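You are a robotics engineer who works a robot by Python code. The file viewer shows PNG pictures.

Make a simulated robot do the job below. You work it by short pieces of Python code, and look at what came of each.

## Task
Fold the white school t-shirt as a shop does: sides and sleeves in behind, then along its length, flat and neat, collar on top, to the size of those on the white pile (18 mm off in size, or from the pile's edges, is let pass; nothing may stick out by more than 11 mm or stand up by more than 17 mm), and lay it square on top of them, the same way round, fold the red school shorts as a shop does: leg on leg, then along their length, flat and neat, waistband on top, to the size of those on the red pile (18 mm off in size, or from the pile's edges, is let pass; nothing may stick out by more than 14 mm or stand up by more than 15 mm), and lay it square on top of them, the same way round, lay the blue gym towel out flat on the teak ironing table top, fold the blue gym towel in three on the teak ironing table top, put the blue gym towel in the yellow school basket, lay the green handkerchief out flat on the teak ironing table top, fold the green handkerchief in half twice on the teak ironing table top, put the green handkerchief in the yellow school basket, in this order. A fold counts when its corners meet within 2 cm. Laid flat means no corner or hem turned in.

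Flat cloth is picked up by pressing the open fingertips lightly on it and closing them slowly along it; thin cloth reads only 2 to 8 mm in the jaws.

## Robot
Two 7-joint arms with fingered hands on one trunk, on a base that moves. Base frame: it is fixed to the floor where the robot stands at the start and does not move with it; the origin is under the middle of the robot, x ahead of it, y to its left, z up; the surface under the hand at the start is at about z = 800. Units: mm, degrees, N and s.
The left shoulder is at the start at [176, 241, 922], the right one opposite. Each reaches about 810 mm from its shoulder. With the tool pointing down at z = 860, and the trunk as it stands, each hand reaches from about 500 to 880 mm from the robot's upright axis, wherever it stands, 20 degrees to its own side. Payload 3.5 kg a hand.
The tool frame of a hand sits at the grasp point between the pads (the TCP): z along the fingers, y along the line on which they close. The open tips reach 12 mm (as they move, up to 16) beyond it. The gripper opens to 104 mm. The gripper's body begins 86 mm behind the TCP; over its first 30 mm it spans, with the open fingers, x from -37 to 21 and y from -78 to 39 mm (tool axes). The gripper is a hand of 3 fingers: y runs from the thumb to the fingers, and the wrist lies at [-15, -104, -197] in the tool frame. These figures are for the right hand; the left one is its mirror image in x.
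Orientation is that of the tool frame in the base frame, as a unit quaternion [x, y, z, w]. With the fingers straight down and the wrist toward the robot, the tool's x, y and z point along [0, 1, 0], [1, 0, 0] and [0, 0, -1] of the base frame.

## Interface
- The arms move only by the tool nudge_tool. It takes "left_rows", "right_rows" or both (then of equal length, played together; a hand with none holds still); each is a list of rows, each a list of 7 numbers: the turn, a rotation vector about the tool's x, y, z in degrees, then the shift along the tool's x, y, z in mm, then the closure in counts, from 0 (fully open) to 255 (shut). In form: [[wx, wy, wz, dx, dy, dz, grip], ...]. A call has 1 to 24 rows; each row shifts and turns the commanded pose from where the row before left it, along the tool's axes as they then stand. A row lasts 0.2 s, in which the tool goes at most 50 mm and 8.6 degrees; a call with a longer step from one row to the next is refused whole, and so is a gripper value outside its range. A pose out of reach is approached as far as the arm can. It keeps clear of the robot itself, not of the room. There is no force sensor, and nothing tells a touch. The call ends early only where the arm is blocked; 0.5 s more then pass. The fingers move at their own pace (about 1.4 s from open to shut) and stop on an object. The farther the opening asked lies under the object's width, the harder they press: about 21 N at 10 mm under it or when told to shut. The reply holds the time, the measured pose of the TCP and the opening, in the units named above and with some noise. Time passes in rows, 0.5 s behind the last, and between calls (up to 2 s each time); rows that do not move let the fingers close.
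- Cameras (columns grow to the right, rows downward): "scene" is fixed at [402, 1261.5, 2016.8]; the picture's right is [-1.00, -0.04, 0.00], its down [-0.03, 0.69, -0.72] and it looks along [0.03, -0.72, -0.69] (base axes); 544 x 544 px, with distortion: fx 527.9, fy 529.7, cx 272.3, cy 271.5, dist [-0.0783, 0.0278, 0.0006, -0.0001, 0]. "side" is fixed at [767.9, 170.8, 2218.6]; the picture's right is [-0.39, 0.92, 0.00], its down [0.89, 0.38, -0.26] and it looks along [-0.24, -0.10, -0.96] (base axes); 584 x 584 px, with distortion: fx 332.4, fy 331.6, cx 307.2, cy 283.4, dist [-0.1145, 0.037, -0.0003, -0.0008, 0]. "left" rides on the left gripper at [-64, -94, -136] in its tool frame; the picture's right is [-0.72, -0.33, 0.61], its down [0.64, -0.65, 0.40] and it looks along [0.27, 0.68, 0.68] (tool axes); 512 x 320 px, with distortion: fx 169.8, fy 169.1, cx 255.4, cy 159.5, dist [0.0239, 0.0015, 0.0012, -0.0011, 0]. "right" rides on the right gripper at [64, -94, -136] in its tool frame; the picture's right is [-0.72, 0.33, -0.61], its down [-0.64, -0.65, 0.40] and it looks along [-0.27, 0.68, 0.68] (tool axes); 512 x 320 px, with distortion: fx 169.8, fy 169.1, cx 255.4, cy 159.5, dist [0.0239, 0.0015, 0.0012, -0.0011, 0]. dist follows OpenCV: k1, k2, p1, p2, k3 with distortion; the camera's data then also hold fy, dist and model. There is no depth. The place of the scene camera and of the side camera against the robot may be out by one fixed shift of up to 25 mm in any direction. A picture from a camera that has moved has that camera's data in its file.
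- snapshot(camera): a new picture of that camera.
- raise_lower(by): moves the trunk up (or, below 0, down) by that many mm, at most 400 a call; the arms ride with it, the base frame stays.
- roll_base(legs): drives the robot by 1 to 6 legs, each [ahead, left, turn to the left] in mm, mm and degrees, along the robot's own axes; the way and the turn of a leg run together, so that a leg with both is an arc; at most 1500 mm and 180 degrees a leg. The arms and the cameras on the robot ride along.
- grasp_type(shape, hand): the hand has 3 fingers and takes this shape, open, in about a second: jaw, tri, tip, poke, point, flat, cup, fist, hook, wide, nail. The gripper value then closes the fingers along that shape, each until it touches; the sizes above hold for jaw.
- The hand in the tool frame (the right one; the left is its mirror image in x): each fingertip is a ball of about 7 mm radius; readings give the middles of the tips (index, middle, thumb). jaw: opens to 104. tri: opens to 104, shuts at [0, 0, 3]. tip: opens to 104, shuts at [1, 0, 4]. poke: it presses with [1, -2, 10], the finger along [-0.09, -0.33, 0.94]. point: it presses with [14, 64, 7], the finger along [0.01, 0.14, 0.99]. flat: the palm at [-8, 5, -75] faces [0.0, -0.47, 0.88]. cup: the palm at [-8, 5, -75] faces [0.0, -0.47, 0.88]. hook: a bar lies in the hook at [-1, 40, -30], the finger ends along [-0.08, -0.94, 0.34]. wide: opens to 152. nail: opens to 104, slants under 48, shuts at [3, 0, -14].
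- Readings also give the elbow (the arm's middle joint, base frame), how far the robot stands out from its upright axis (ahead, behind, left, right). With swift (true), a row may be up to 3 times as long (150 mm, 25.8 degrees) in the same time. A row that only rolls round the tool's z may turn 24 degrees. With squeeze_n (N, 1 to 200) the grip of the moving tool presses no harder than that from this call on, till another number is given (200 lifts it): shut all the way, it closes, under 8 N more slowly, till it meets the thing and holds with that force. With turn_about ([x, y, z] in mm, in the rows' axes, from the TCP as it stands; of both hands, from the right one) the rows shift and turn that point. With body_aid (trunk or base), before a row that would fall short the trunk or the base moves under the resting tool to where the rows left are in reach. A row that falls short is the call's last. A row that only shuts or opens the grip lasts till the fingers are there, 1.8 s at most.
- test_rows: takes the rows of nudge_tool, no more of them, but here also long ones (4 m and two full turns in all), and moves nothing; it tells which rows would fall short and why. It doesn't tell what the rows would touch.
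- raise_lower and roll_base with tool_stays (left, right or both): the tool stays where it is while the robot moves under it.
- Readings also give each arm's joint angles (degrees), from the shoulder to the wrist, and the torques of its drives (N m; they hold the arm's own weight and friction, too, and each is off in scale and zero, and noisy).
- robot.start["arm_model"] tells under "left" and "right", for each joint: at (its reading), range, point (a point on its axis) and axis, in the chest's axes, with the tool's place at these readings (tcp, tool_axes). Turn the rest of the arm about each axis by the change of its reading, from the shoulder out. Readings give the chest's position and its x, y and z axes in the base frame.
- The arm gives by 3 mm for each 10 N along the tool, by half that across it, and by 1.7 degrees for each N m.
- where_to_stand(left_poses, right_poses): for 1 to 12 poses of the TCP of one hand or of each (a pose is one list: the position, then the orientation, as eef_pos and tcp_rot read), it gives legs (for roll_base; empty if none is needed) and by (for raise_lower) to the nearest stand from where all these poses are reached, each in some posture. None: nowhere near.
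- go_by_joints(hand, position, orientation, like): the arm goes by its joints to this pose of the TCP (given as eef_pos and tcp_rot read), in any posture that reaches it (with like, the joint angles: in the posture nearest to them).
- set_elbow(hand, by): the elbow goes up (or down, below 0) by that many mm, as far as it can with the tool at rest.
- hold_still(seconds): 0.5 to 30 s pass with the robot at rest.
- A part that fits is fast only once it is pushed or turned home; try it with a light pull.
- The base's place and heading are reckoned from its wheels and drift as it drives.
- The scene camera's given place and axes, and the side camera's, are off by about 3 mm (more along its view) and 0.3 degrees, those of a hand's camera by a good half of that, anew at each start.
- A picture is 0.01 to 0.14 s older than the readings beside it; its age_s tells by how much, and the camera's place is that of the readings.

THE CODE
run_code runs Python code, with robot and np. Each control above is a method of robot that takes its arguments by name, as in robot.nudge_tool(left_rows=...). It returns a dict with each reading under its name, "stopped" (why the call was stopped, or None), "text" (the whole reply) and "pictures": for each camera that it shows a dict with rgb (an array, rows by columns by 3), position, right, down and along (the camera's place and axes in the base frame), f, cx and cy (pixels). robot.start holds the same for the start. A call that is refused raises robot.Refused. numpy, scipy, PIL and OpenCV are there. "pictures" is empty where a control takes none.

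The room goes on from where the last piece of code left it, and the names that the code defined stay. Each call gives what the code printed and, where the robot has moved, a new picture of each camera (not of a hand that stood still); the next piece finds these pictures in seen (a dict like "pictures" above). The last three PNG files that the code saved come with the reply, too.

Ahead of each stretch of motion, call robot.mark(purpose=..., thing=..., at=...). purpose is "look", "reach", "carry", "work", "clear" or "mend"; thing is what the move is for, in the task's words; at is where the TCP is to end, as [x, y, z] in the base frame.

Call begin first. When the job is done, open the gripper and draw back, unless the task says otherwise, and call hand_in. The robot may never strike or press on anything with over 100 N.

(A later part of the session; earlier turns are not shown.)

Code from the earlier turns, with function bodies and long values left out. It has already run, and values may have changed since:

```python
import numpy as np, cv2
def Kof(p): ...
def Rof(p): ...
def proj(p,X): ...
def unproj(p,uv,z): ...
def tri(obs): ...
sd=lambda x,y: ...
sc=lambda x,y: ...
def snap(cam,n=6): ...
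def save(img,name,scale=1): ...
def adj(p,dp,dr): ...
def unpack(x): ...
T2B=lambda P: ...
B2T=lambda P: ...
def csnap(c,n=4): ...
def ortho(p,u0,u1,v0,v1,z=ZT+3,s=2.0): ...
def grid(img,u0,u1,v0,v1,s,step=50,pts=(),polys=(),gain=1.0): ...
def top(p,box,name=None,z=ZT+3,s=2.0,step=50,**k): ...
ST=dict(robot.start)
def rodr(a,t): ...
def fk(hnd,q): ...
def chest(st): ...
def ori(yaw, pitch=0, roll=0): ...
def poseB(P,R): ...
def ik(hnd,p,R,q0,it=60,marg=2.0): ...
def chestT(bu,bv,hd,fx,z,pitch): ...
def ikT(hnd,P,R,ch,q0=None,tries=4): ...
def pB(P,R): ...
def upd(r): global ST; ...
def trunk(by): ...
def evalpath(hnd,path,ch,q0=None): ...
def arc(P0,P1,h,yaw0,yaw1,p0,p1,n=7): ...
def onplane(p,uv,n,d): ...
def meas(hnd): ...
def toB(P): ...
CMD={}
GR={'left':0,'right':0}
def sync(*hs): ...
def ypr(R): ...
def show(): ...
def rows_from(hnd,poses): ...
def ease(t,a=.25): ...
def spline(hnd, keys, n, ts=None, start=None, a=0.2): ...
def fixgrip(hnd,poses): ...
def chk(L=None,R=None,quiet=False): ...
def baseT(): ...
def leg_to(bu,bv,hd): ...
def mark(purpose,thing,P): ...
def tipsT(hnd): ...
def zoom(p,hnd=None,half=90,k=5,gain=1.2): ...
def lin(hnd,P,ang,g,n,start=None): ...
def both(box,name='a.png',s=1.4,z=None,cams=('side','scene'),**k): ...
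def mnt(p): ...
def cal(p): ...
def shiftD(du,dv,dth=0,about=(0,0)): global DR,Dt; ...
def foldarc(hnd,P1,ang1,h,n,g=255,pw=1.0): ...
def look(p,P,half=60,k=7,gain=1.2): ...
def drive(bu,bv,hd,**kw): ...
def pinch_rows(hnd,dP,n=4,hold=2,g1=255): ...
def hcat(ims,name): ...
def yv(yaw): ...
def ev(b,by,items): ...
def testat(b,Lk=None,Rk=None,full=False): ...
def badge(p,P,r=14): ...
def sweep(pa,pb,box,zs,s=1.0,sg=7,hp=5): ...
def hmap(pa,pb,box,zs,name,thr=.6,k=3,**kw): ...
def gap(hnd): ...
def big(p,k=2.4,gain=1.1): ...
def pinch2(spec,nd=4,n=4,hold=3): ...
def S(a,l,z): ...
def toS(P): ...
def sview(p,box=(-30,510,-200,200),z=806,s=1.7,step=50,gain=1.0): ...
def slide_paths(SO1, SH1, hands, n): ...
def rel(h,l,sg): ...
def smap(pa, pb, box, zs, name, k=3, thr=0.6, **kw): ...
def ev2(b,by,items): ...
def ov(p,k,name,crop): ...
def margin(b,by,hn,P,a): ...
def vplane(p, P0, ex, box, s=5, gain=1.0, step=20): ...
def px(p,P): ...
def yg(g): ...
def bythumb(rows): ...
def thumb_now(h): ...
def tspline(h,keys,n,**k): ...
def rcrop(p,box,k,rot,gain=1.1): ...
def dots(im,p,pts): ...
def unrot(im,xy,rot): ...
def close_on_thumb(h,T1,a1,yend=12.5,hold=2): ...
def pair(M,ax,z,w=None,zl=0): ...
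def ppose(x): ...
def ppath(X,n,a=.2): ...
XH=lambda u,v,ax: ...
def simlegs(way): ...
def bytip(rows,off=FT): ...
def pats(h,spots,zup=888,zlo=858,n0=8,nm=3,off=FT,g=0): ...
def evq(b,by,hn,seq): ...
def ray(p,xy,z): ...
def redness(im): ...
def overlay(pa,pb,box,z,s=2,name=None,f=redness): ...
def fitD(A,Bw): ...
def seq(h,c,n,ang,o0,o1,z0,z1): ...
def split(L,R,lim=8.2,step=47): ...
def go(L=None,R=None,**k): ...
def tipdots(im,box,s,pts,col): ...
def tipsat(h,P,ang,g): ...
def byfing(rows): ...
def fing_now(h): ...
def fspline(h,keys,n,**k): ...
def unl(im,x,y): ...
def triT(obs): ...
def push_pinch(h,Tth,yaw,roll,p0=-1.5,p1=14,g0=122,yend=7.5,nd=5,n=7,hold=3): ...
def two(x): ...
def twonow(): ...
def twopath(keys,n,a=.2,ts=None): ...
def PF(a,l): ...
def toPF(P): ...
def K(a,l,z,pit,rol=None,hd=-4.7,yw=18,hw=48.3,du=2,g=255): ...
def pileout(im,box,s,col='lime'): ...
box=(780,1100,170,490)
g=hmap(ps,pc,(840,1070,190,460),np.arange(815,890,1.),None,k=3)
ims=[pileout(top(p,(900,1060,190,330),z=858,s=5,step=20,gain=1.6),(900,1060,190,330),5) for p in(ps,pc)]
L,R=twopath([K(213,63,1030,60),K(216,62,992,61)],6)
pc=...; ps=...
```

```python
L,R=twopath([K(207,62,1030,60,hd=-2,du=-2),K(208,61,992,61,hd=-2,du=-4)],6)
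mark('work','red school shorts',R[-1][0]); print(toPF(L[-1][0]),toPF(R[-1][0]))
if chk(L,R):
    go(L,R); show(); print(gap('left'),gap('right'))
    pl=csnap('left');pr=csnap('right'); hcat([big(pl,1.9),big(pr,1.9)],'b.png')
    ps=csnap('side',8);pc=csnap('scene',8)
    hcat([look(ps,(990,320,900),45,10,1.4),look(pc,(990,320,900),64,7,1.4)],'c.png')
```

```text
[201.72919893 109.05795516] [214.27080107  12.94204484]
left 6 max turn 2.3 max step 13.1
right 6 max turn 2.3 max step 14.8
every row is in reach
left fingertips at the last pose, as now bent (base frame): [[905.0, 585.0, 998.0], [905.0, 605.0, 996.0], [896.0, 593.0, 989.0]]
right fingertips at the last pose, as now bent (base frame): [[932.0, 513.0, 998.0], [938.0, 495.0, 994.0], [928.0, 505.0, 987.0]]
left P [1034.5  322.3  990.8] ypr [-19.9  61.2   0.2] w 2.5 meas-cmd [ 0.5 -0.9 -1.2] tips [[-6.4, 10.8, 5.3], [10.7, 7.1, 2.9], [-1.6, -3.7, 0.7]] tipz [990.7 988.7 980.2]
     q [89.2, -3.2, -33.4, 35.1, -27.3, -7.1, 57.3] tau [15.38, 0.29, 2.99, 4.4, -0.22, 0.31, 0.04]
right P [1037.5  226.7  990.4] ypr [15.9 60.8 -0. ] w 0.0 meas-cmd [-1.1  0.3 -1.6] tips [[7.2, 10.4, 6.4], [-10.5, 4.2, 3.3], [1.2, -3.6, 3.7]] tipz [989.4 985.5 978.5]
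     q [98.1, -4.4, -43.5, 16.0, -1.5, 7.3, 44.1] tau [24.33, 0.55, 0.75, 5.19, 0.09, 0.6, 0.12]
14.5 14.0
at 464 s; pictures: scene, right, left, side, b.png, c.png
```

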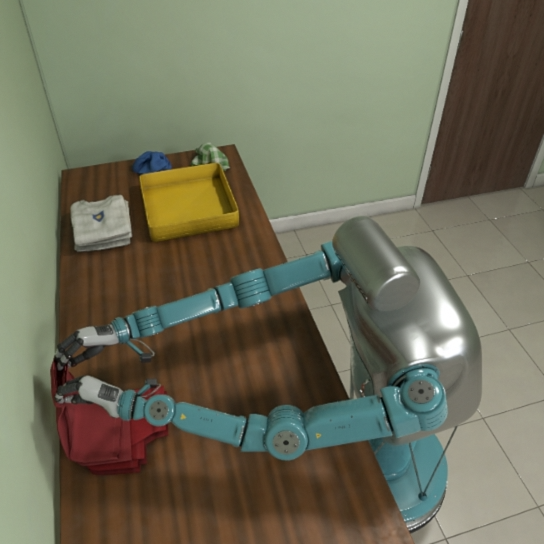

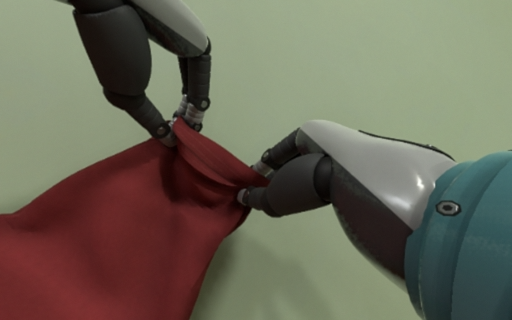

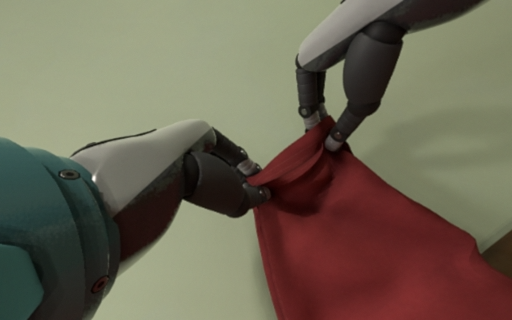

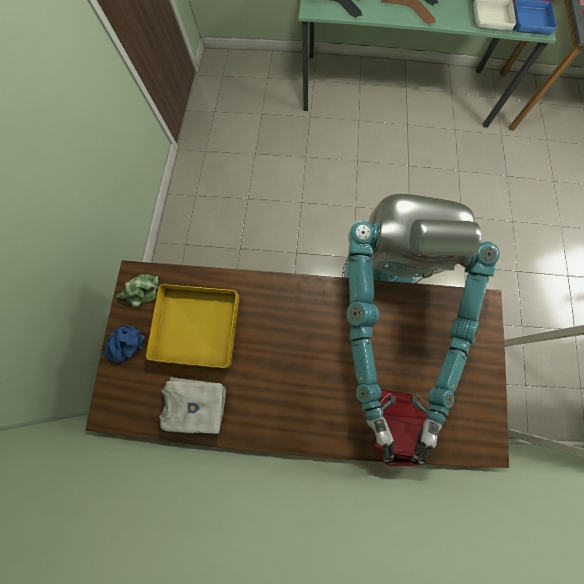

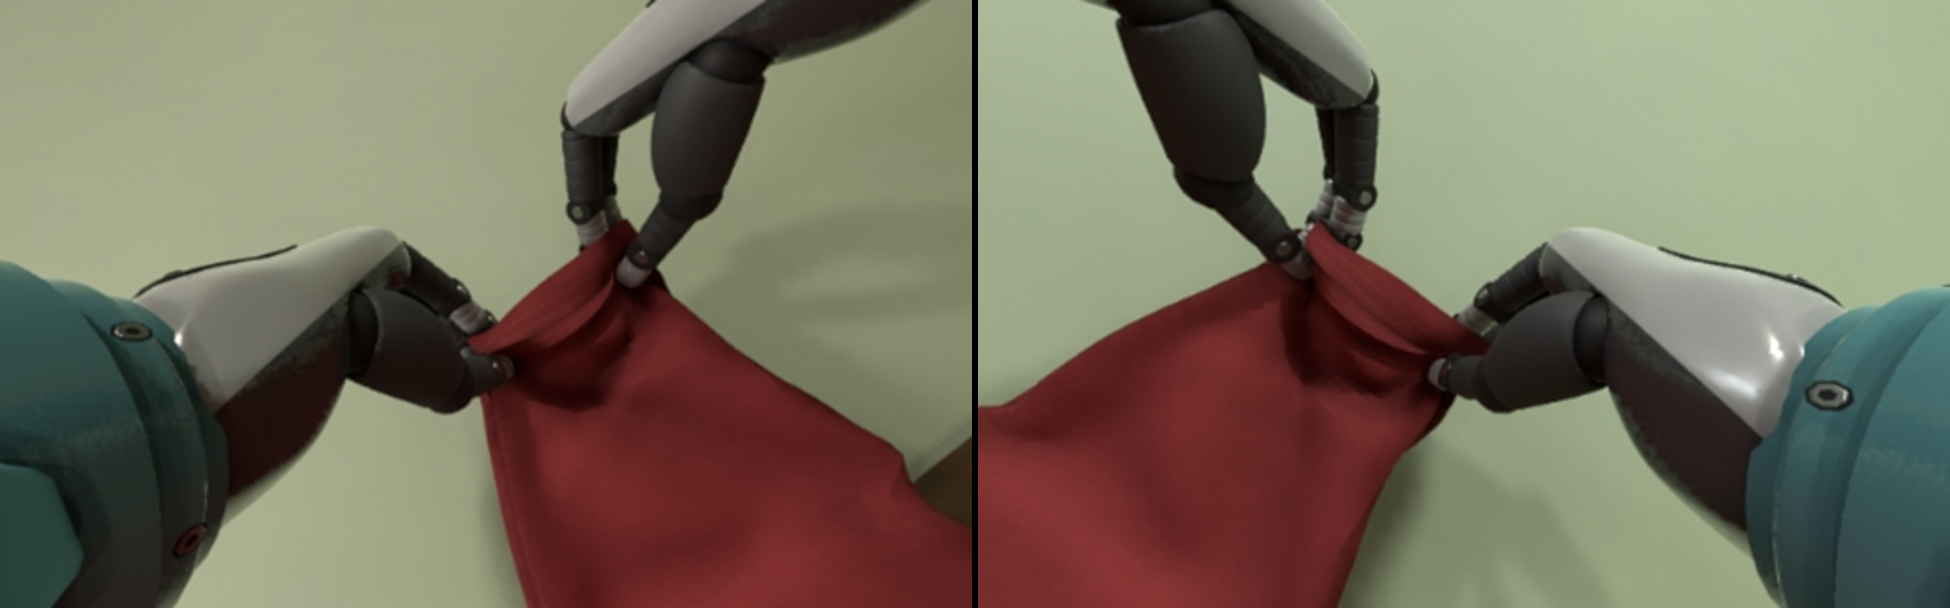

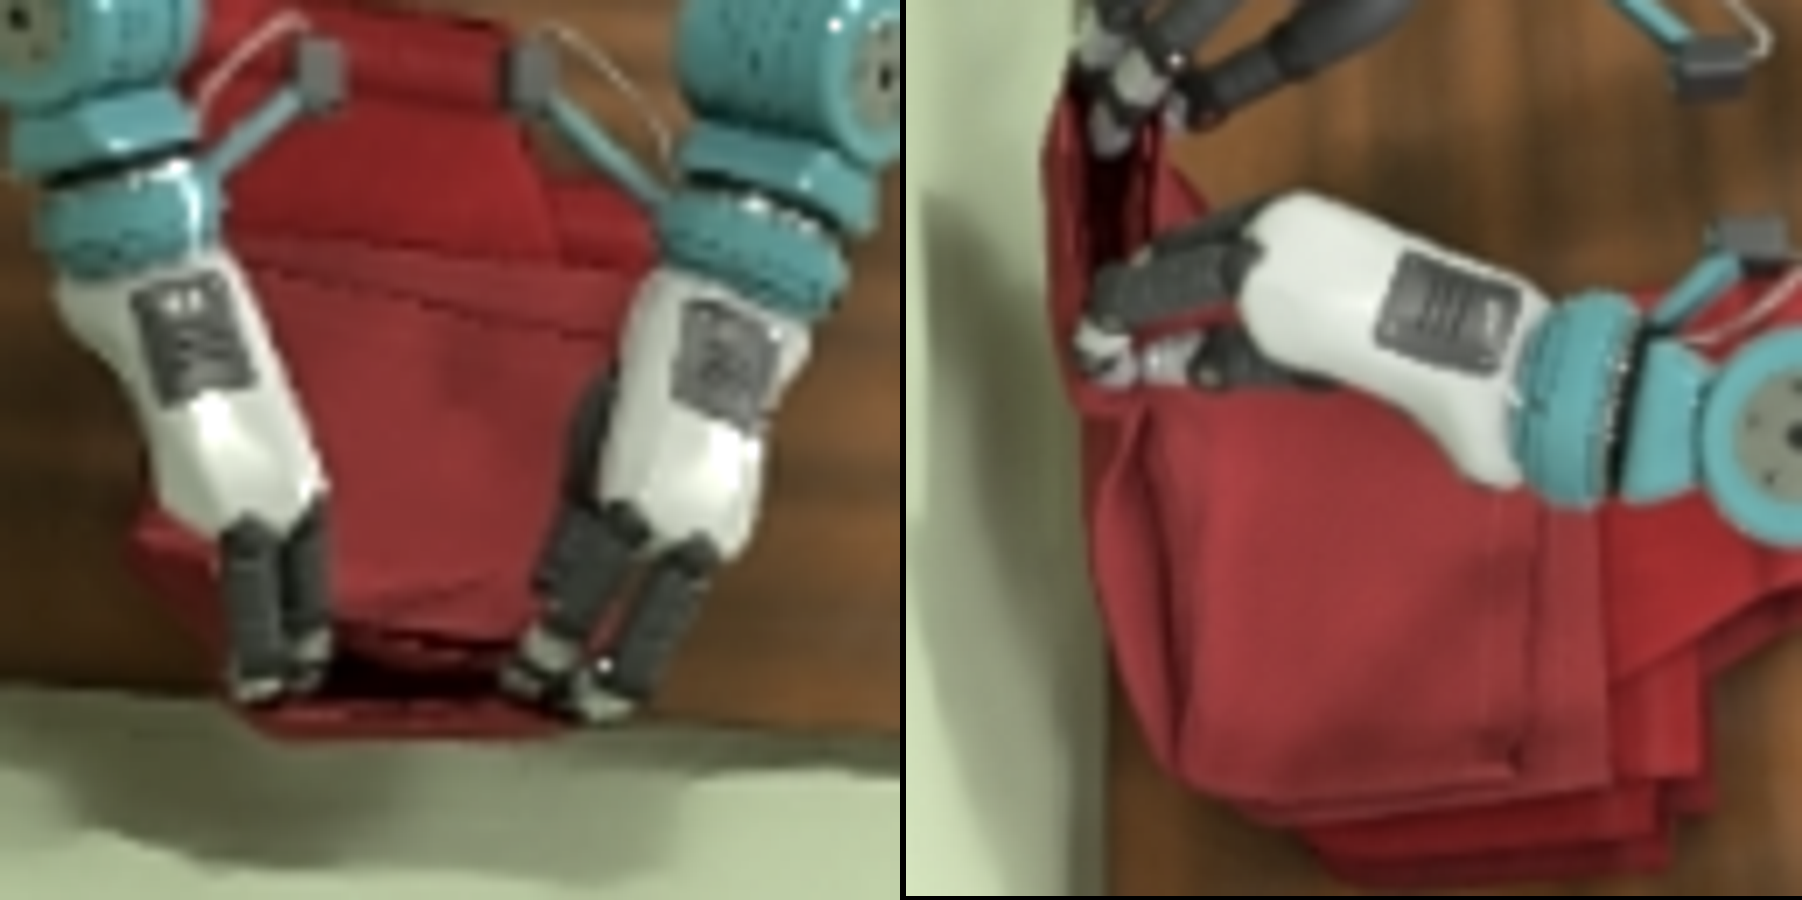

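```python
L,R=twopath([K(165,61,993,57,hd=-3,du=-3),K(108,61,967,52,hd=-4,du=-1),K(64,61,918,47,du=0),K(46,61,853,45,du=0)],14)
mark('work','red school shorts',R[-1][0])
if chk(L,R):
    go(L,R); show(); print(gap('left'),gap('right'))
    pl=csnap('left');pr=csnap('right'); hcat([big(pl,1.9),big(pr,1.9)],'b.png')
    ps=csnap('side',8);pc=csnap('scene',8)
    hcat([pileout(top(p,box,z=850,s=2.9,step=20,gain=1.3),box,2.9) for p in(ps,pc)],'a.png')
    hcat([look(ps,(940,320,840),45,10,1.4),look(pc,(940,320,840),64,7,1.4)],'c.png')
```

```text
left 14 max turn 1.9 max step 21.8
right 14 max turn 1.9 max step 23.0
every row is in reach
left fingertips at the last pose, as now bent (base frame): [[755.0, 558.0, 856.0], [753.0, 575.0, 854.0], [743.0, 564.0, 848.0]]
right fingertips at the last pose, as now bent (base frame): [[769.0, 481.0, 855.0], [773.0, 463.0, 852.0], [761.0, 471.0, 847.0]]
STOPPED: stopped in row 14 (right hand): the arm was blocked; the commanded pose is now the measured one
time_s: 467.7
left_eef_pos: [747.1, 564.3, 877.2]
left_tcp_rot: [0.687, 0.616, 0.246, 0.297]
left_width: 1.9
left_shape: jaw
left_fingertips: [[-4.3, 7.4, 4.0], [11.7, 8.2, 3.7], [2.9, -3.7, 0.3]]
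left_joint angles: [73.4, 24.5, -59.5, 93.4, -2.8, -43.7, 61.3]
left_joint torques: [11.87, 0.94, 5.69, 2.66, -0.65, 0.45, 0.12]
left_elbow: [325.6, 783.9, 883.8]
right_eef_pos: [768.1, 469.9, 883.4]
right_tcp_rot: [0.472, 0.79, 0.342, 0.189]
right_width: 0.0
right_shape: jaw
right_fingertips: [[7.2, 10.4, 6.4], [-10.8, 4.1, 2.4], [0.8, -3.0, 3.4]]
right_joint angles: [69.5, 22.3, -52.6, 93.8, -2.1, -43.9, 54.0]
right_joint torques: [19.21, -0.13, 3.47, 4.3, -0.39, 0.53, 0.1]
right_elbow: [452.7, 116.6, 869.3]
left joints allow a turn about the tool's z of: [330.0, -170.0]
right joints allow a turn about the tool's z of: [170.0, -330.0]
trunk travel left (down, up): [-132.0, 622.0]
robot x, y, heading: [33.4, 376.5, 11.4]
stands out: [767.0, 240.0, 417.0, 408.0]
chest position: [137.5, 395.2, 1038.0]
chest axes: [[0.9353, 0.1885, -0.2995], [-0.1975, 0.9803, 0.0001], [0.2936, 0.0591, 0.9541]]
stopped in row 14 (right hand): the arm was blocked; the commanded pose is now the measured one
Traceback (most recent call last):
  File "code227", line 4, in <module>
    go(L,R); show(); print(gap('left'),gap('right'))
    ~~^^^^^
  File "code182", line 16, in go
    def go(L=None,R=None,**k): return _go(*split(L,R),**k)
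                                      ~~~^^^^^^^^^^^^^^^^^
  File "code13", line 58, in go
    if r.get('stopped'): print(r['text']); raise RuntimeError('stopped')
                                           ^^^^^^^^^^^^^^^^^^^^^^^^^^^^^
RuntimeError: stopped
at 468 s; pictures: scene, right, left, side
```

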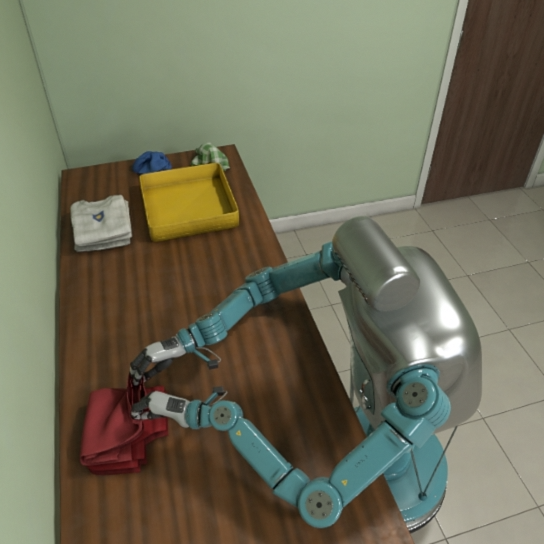

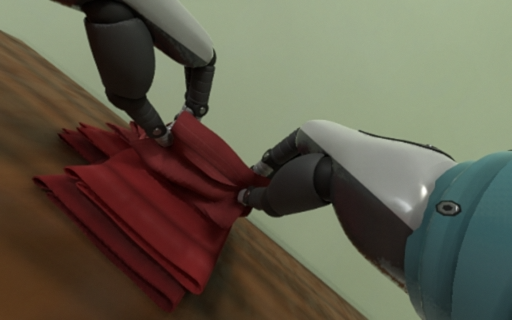

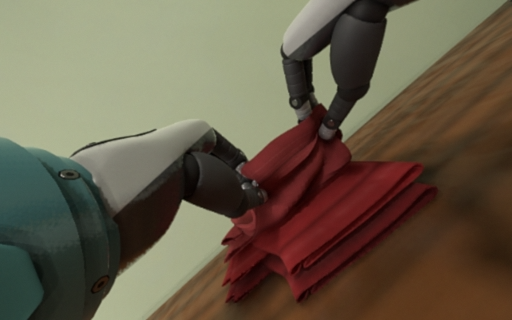

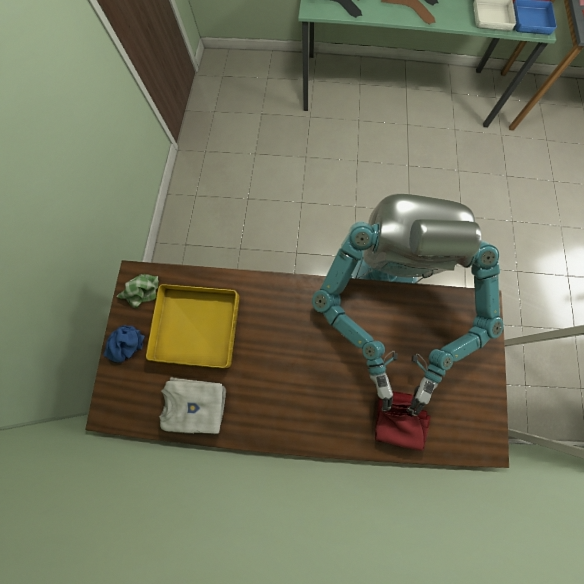

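```python
sync(); GR['left']=GR['right']=255; show(); print(gap('left'),gap('right'),toPF(CMD['left'][0]),toPF(CMD['right'][0]))
pl=csnap('left');pr=csnap('right'); hcat([big(pl,1.9),big(pr,1.9)],'b.png')
ps=csnap('side',8);pc=csnap('scene',8)
hcat([pileout(top(p,box,z=850,s=2.9,step=20,gain=1.3),box,2.9) for p in(ps,pc)],'a.png')
hcat([look(ps,(940,320,840),45,10,1.4),look(pc,(940,320,840),64,7,1.4)],'c.png')
```

```text
left P [881.2 334.8 877.2] ypr [-22.7  45.3  -1.6] w 1.9 meas-cmd [0. 0. 0.] tips [[-4.3, 7.4, 4.0], [11.7, 8.2, 3.7], [2.9, -3.7, 0.3]] tipz [872.8 873.1 867.3]
     q [73.4, 24.5, -59.5, 93.4, -2.8, -43.7, 61.3] tau [11.87, 0.94, 5.69, 2.66, -0.65, 0.45, 0.12]
right P [875.7 238.2 883.4] ypr [13.1 46.   1.4] w 0.0 meas-cmd [0. 0. 0.] tips [[7.2, 10.4, 6.4], [-10.8, 4.1, 2.4], [0.8, -3.0, 3.4]] tipz [879.6 877.4 871.9]
     q [69.5, 22.3, -52.6, 93.8, -2.1, -43.9, 54.0] tau [19.21, -0.13, 3.47, 4.3, -0.39, 0.53, 0.1]
11.899999999999999 13.4 [ 48.50024787 108.11708555] [50.89692103 11.43918757]
at 468 s; pictures: b.png, a.png, c.png
```

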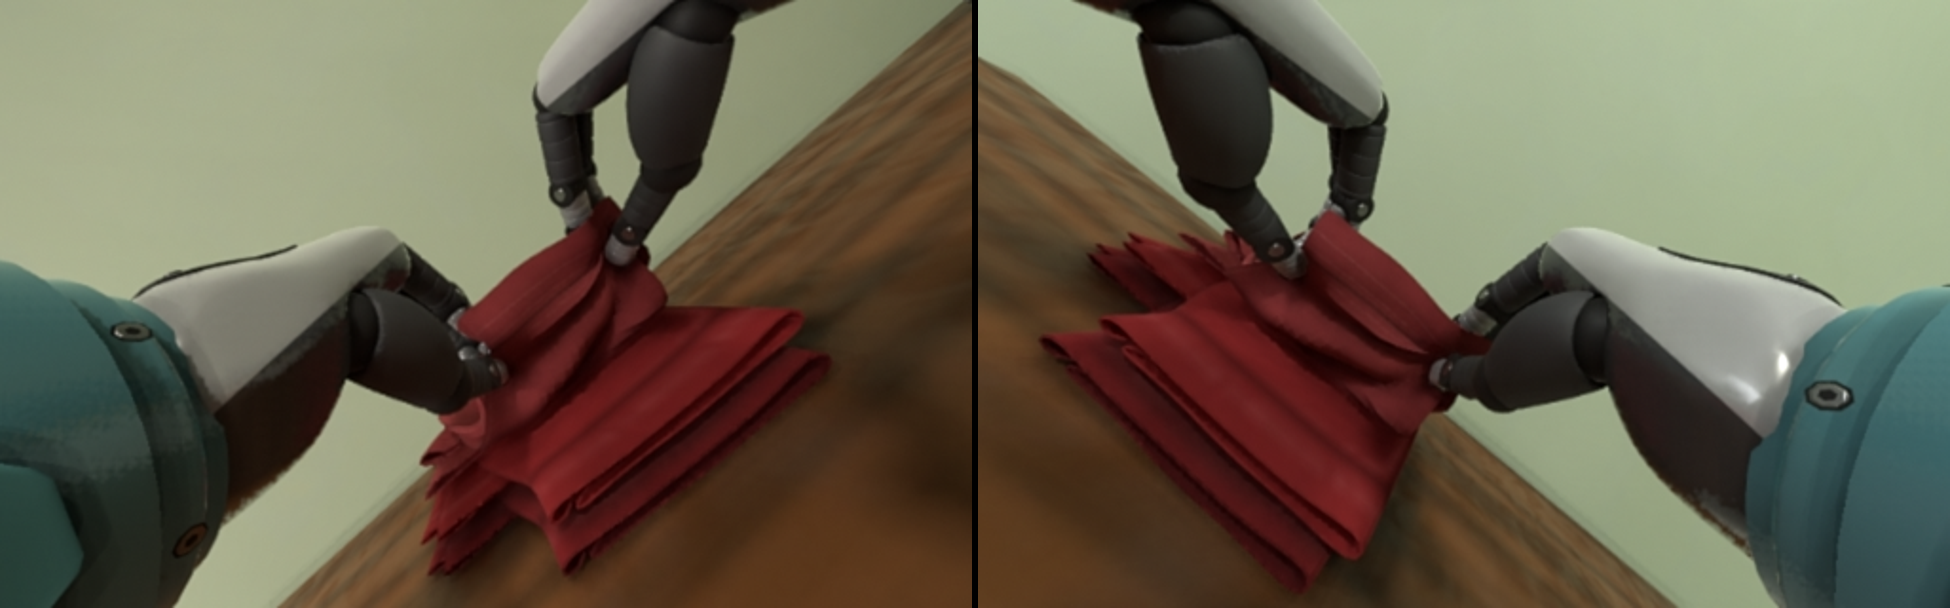

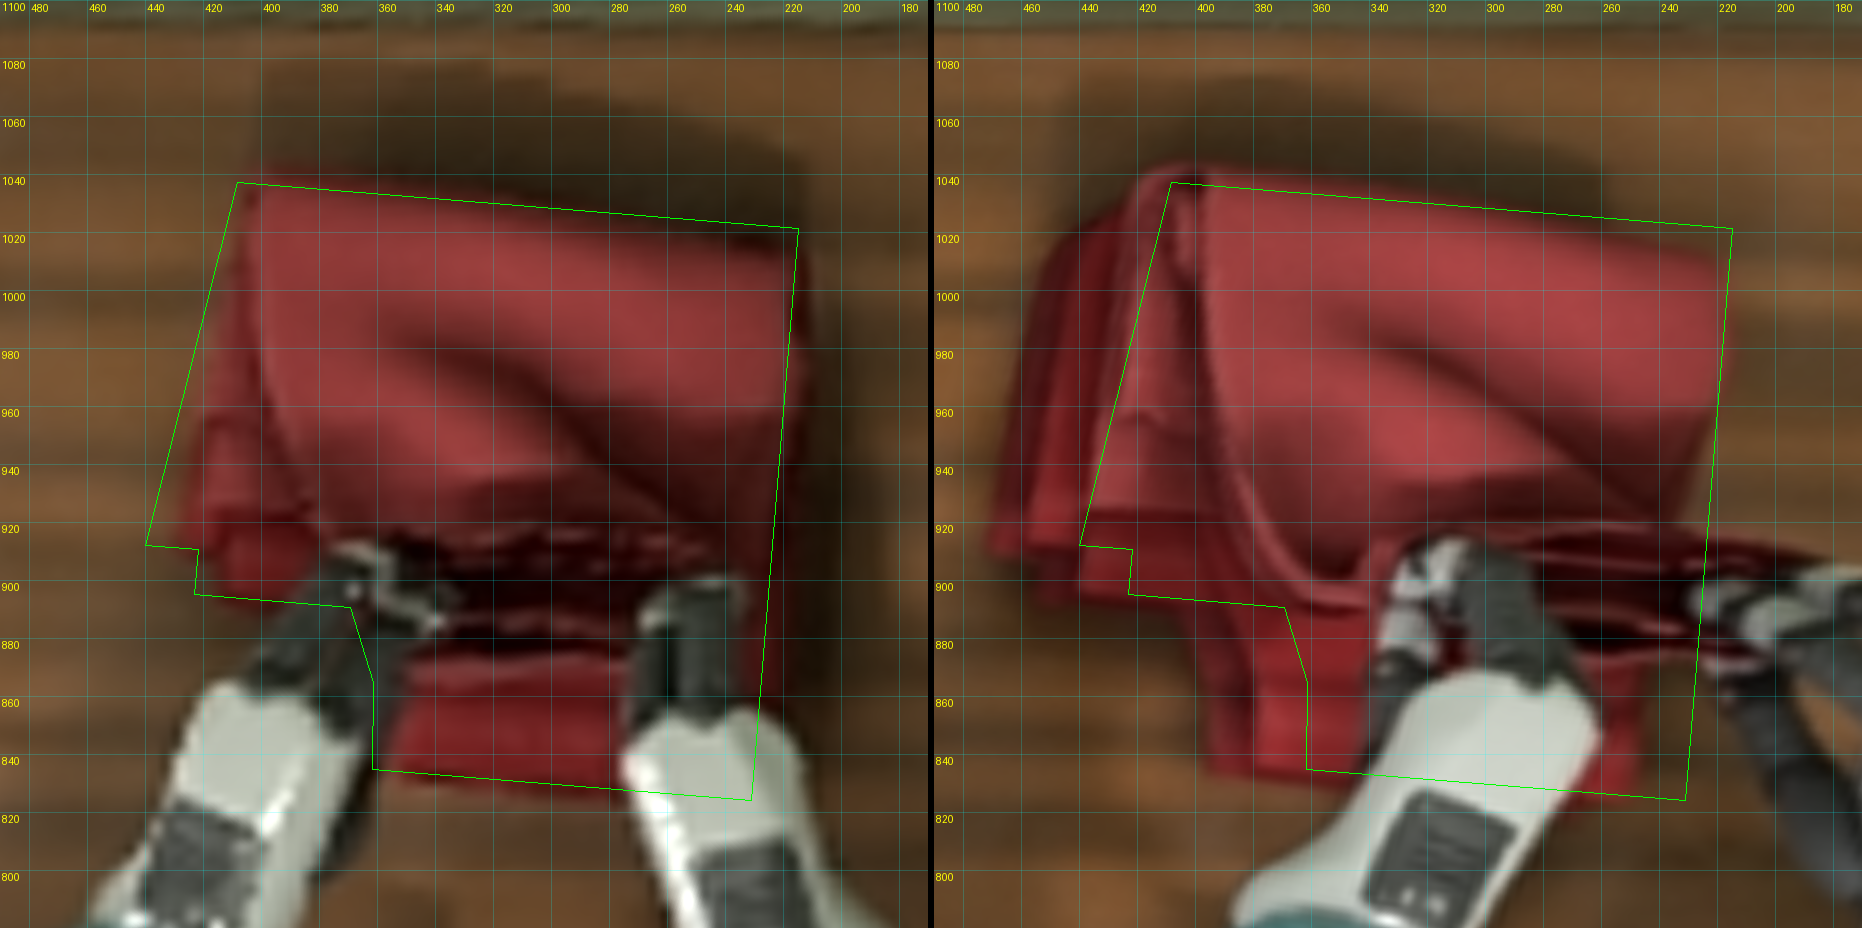

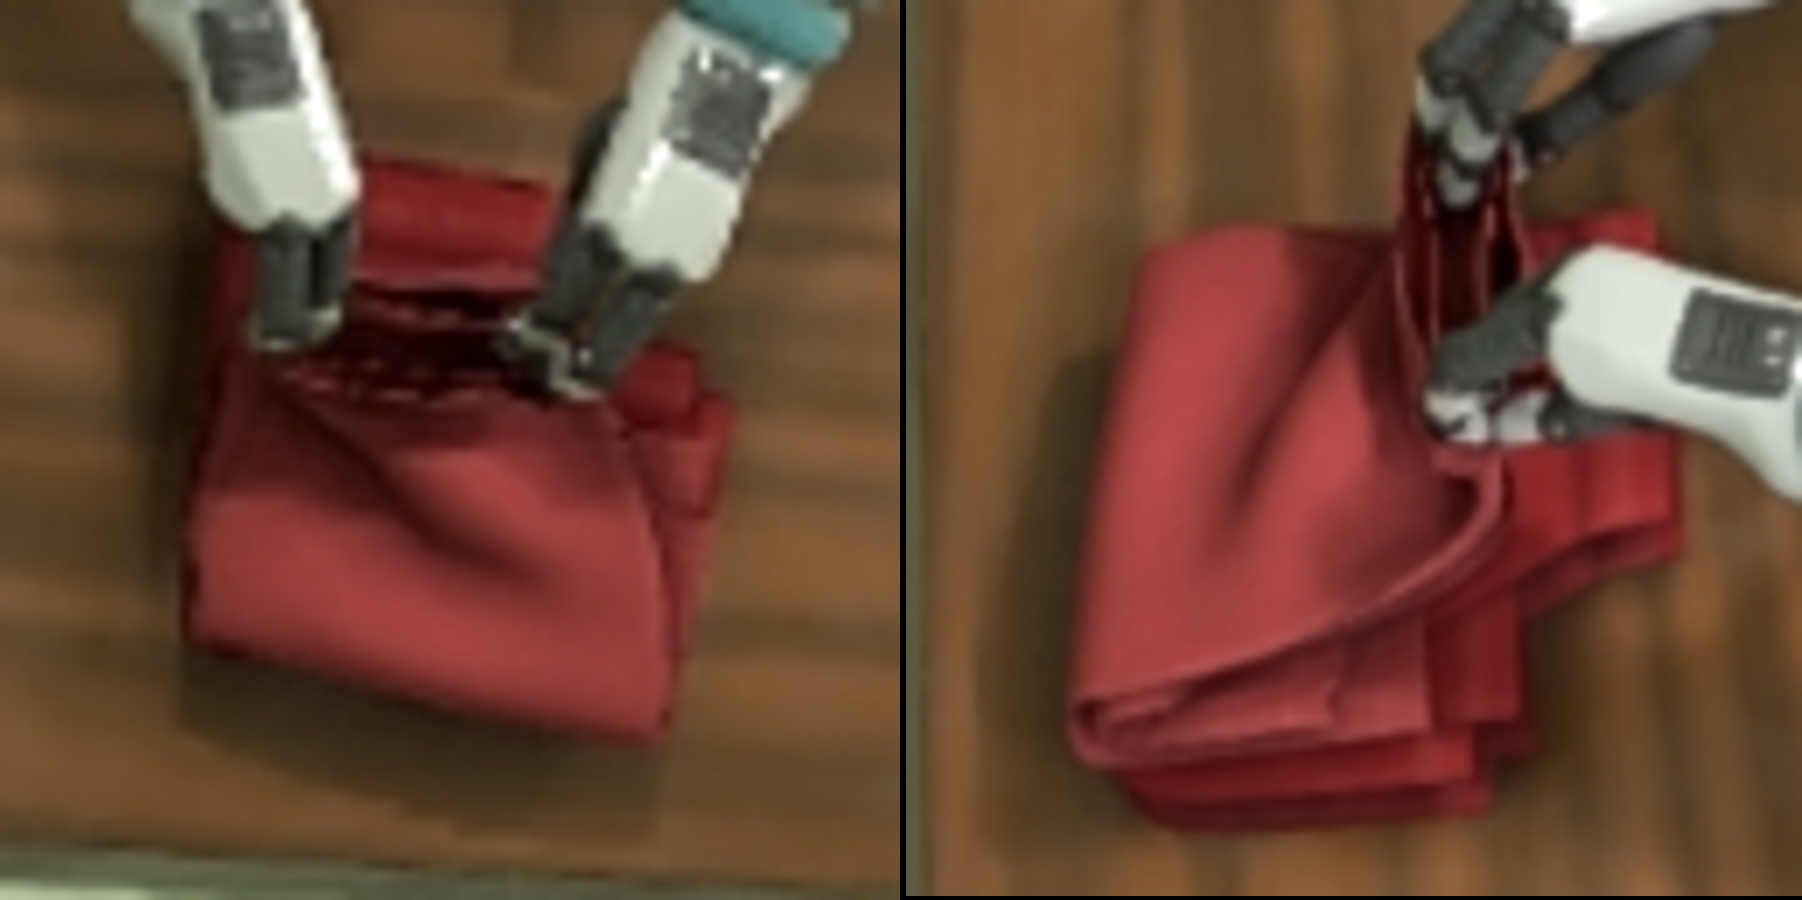

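```python
M_=(CMD['left'][0]+CMD['right'][0])/2
def unrotlook(p,c,half,k,gain,ang):
    im=look(p,c,half,k,gain); return im
i1=look(pl,M_+[0,0,-15],80,6,1.9); i2=look(pr,M_+[0,0,-15],80,6,1.9); hcat([i1,i2],'a.png'); print(i1.info['map'],i2.info['map'])
O=PF(50,60)
hcat([vplane(p,O,-94.7,(-110,90,795,925),s=4.6,gain=1.9) for p in(pl,pr)],'b.png')
```

```text
(222, 91, 6) (120, 94, 6)
at 468 s; pictures: a.png, b.png
```

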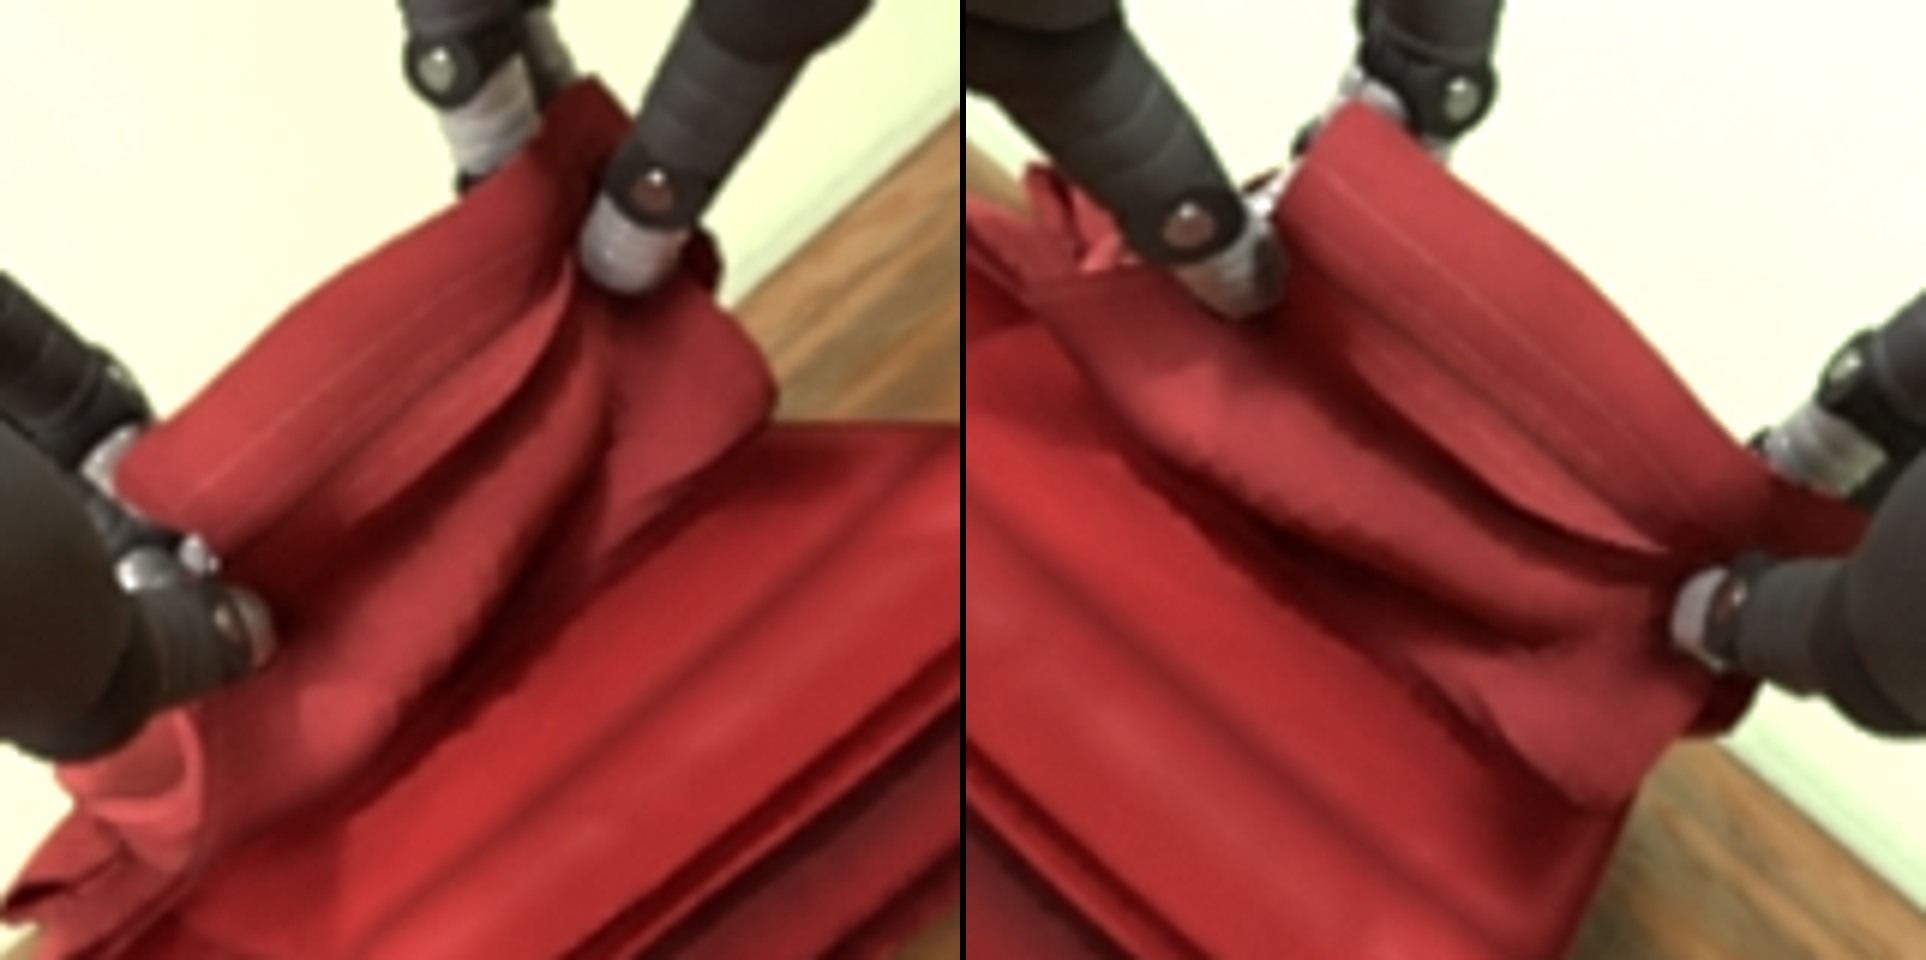

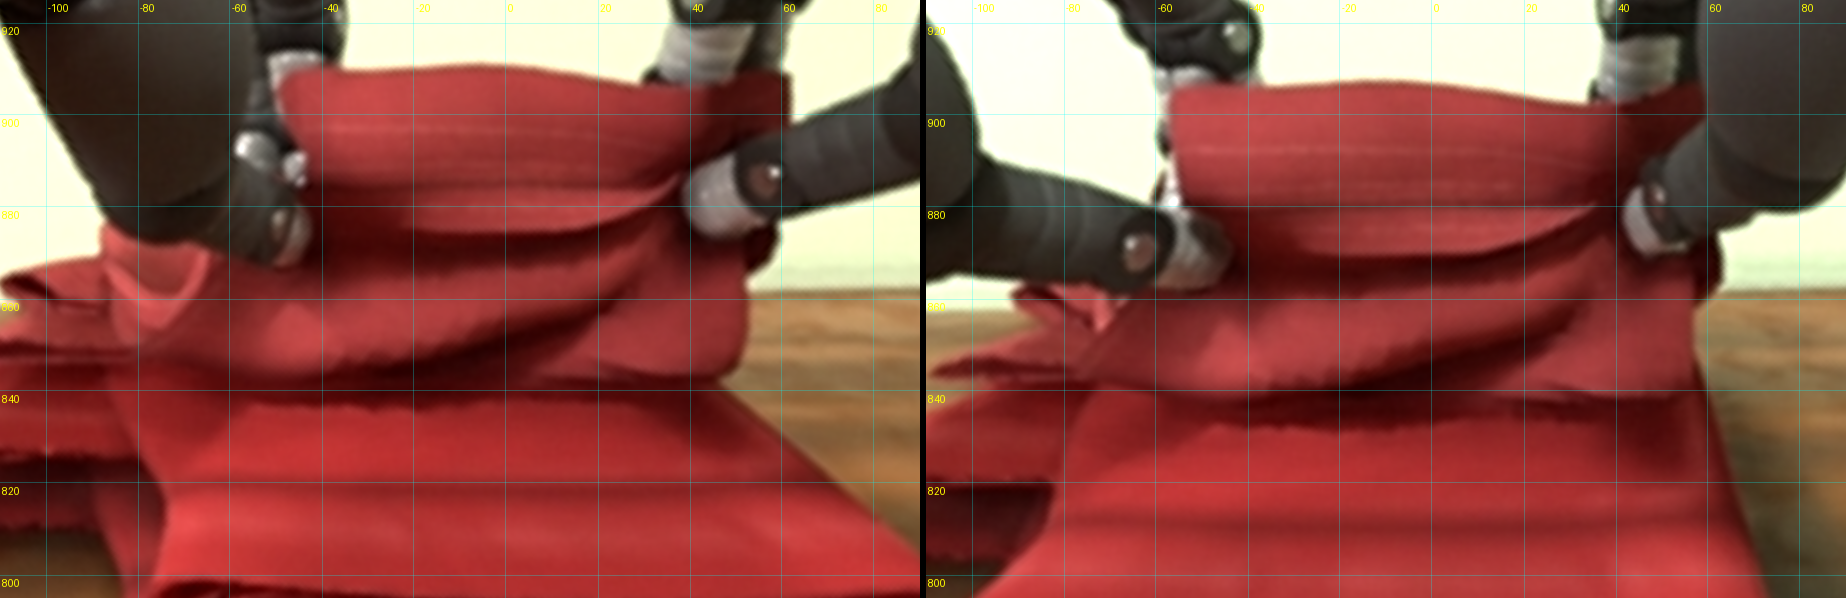

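```python
mark('mend','red school shorts',CMD['right'][0])
upd(robot.set_elbow(hand='right',by=60)); upd(robot.set_elbow(hand='left',by=45)); sync()
print(ST['left_elbow'],ST['right_elbow'],np.round(twonow(),1))
L=spline('left',[((*PF(34,109),868),(-22,46,-1.5),255),((*PF(24,110),850),(-21,47,-1.5),255)],5)
R=spline('right',[((*PF(35,11),870),(12,46,1.5),255),((*PF(24,11),850),(11,47,1.5),255)],5)
mark('work','red school shorts',R[-1][0])
if chk(L,R):
    go(L,R); show(); print(gap('left'),gap('right'),ST['left_elbow'],ST['right_elbow'])
    pl=csnap('left');pr=csnap('right')
    hcat([vplane(p,PF(20,60),-94.7,(-110,90,795,925),s=4.6,gain=1.9) for p in(pl,pr)],'b.png')
    ps=csnap('side',8);pc=csnap('scene',8)
    hcat([pileout(top(p,box,z=850,s=2.9,step=20,gain=1.3),box,2.9) for p in(ps,pc)],'a.png')
    hcat([look(ps,(940,320,840),45,10,1.4),look(pc,(940,320,840),64,7,1.4)],'c.png')
```

```text
[338.6, 802.7, 928.3] [480.9, 94.9, 930.0] [ 8.789e+02  2.866e+02  8.795e+02 -4.900e+00  4.570e+01  1.500e+00
  1.790e+01  4.820e+01 -8.000e-01  2.550e+02]
left 5 max turn 0.7 max step 9.8
right 5 max turn 0.7 max step 11.0
every row is in reach
left fingertips at the last pose, as now bent (base frame): [[729.0, 557.0, 853.0], [731.0, 573.0, 853.0], [720.0, 565.0, 847.0]]
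right fingertips at the last pose, as now bent (base frame): [[750.0, 474.0, 854.0], [753.0, 455.0, 851.0], [743.0, 464.0, 846.0]]
left P [855.6 339.8 851.7] ypr [-21.1  46.9  -1.7] w 1.9 meas-cmd [-1.3  1.2  1.7] tips [[-4.3, 7.4, 4.0], [11.7, 8.2, 3.7], [2.9, -3.7, 0.3]] tipz [847.5 847.8 841.7]
     q [77.9, 29.9, -74.5, 99.1, -13.7, -49.1, 81.4] tau [11.02, 1.16, 6.06, 1.31, -0.62, -0.04, 0.02]
right P [849.5 239.1 852. ] ypr [11.1 47.2  1.6] w 0.0 meas-cmd [ 0.7 -0.9  2. ] tips [[7.2, 10.4, 6.4], [-10.6, 4.1, 4.0], [0.8, -3.0, 3.4]] tipz [848.5 845.  840.5]
     q [77.7, 29.8, -74.1, 98.9, -14.4, -49.7, 81.5] tau [16.76, 0.28, 3.61, 2.04, -0.33, -0.28, 0.05]
11.899999999999999 13.4 [320.3, 805.2, 903.9] [465.0, 87.3, 901.9]
at 471 s; pictures: scene, right, left, side, b.png, a.png, c.png
```

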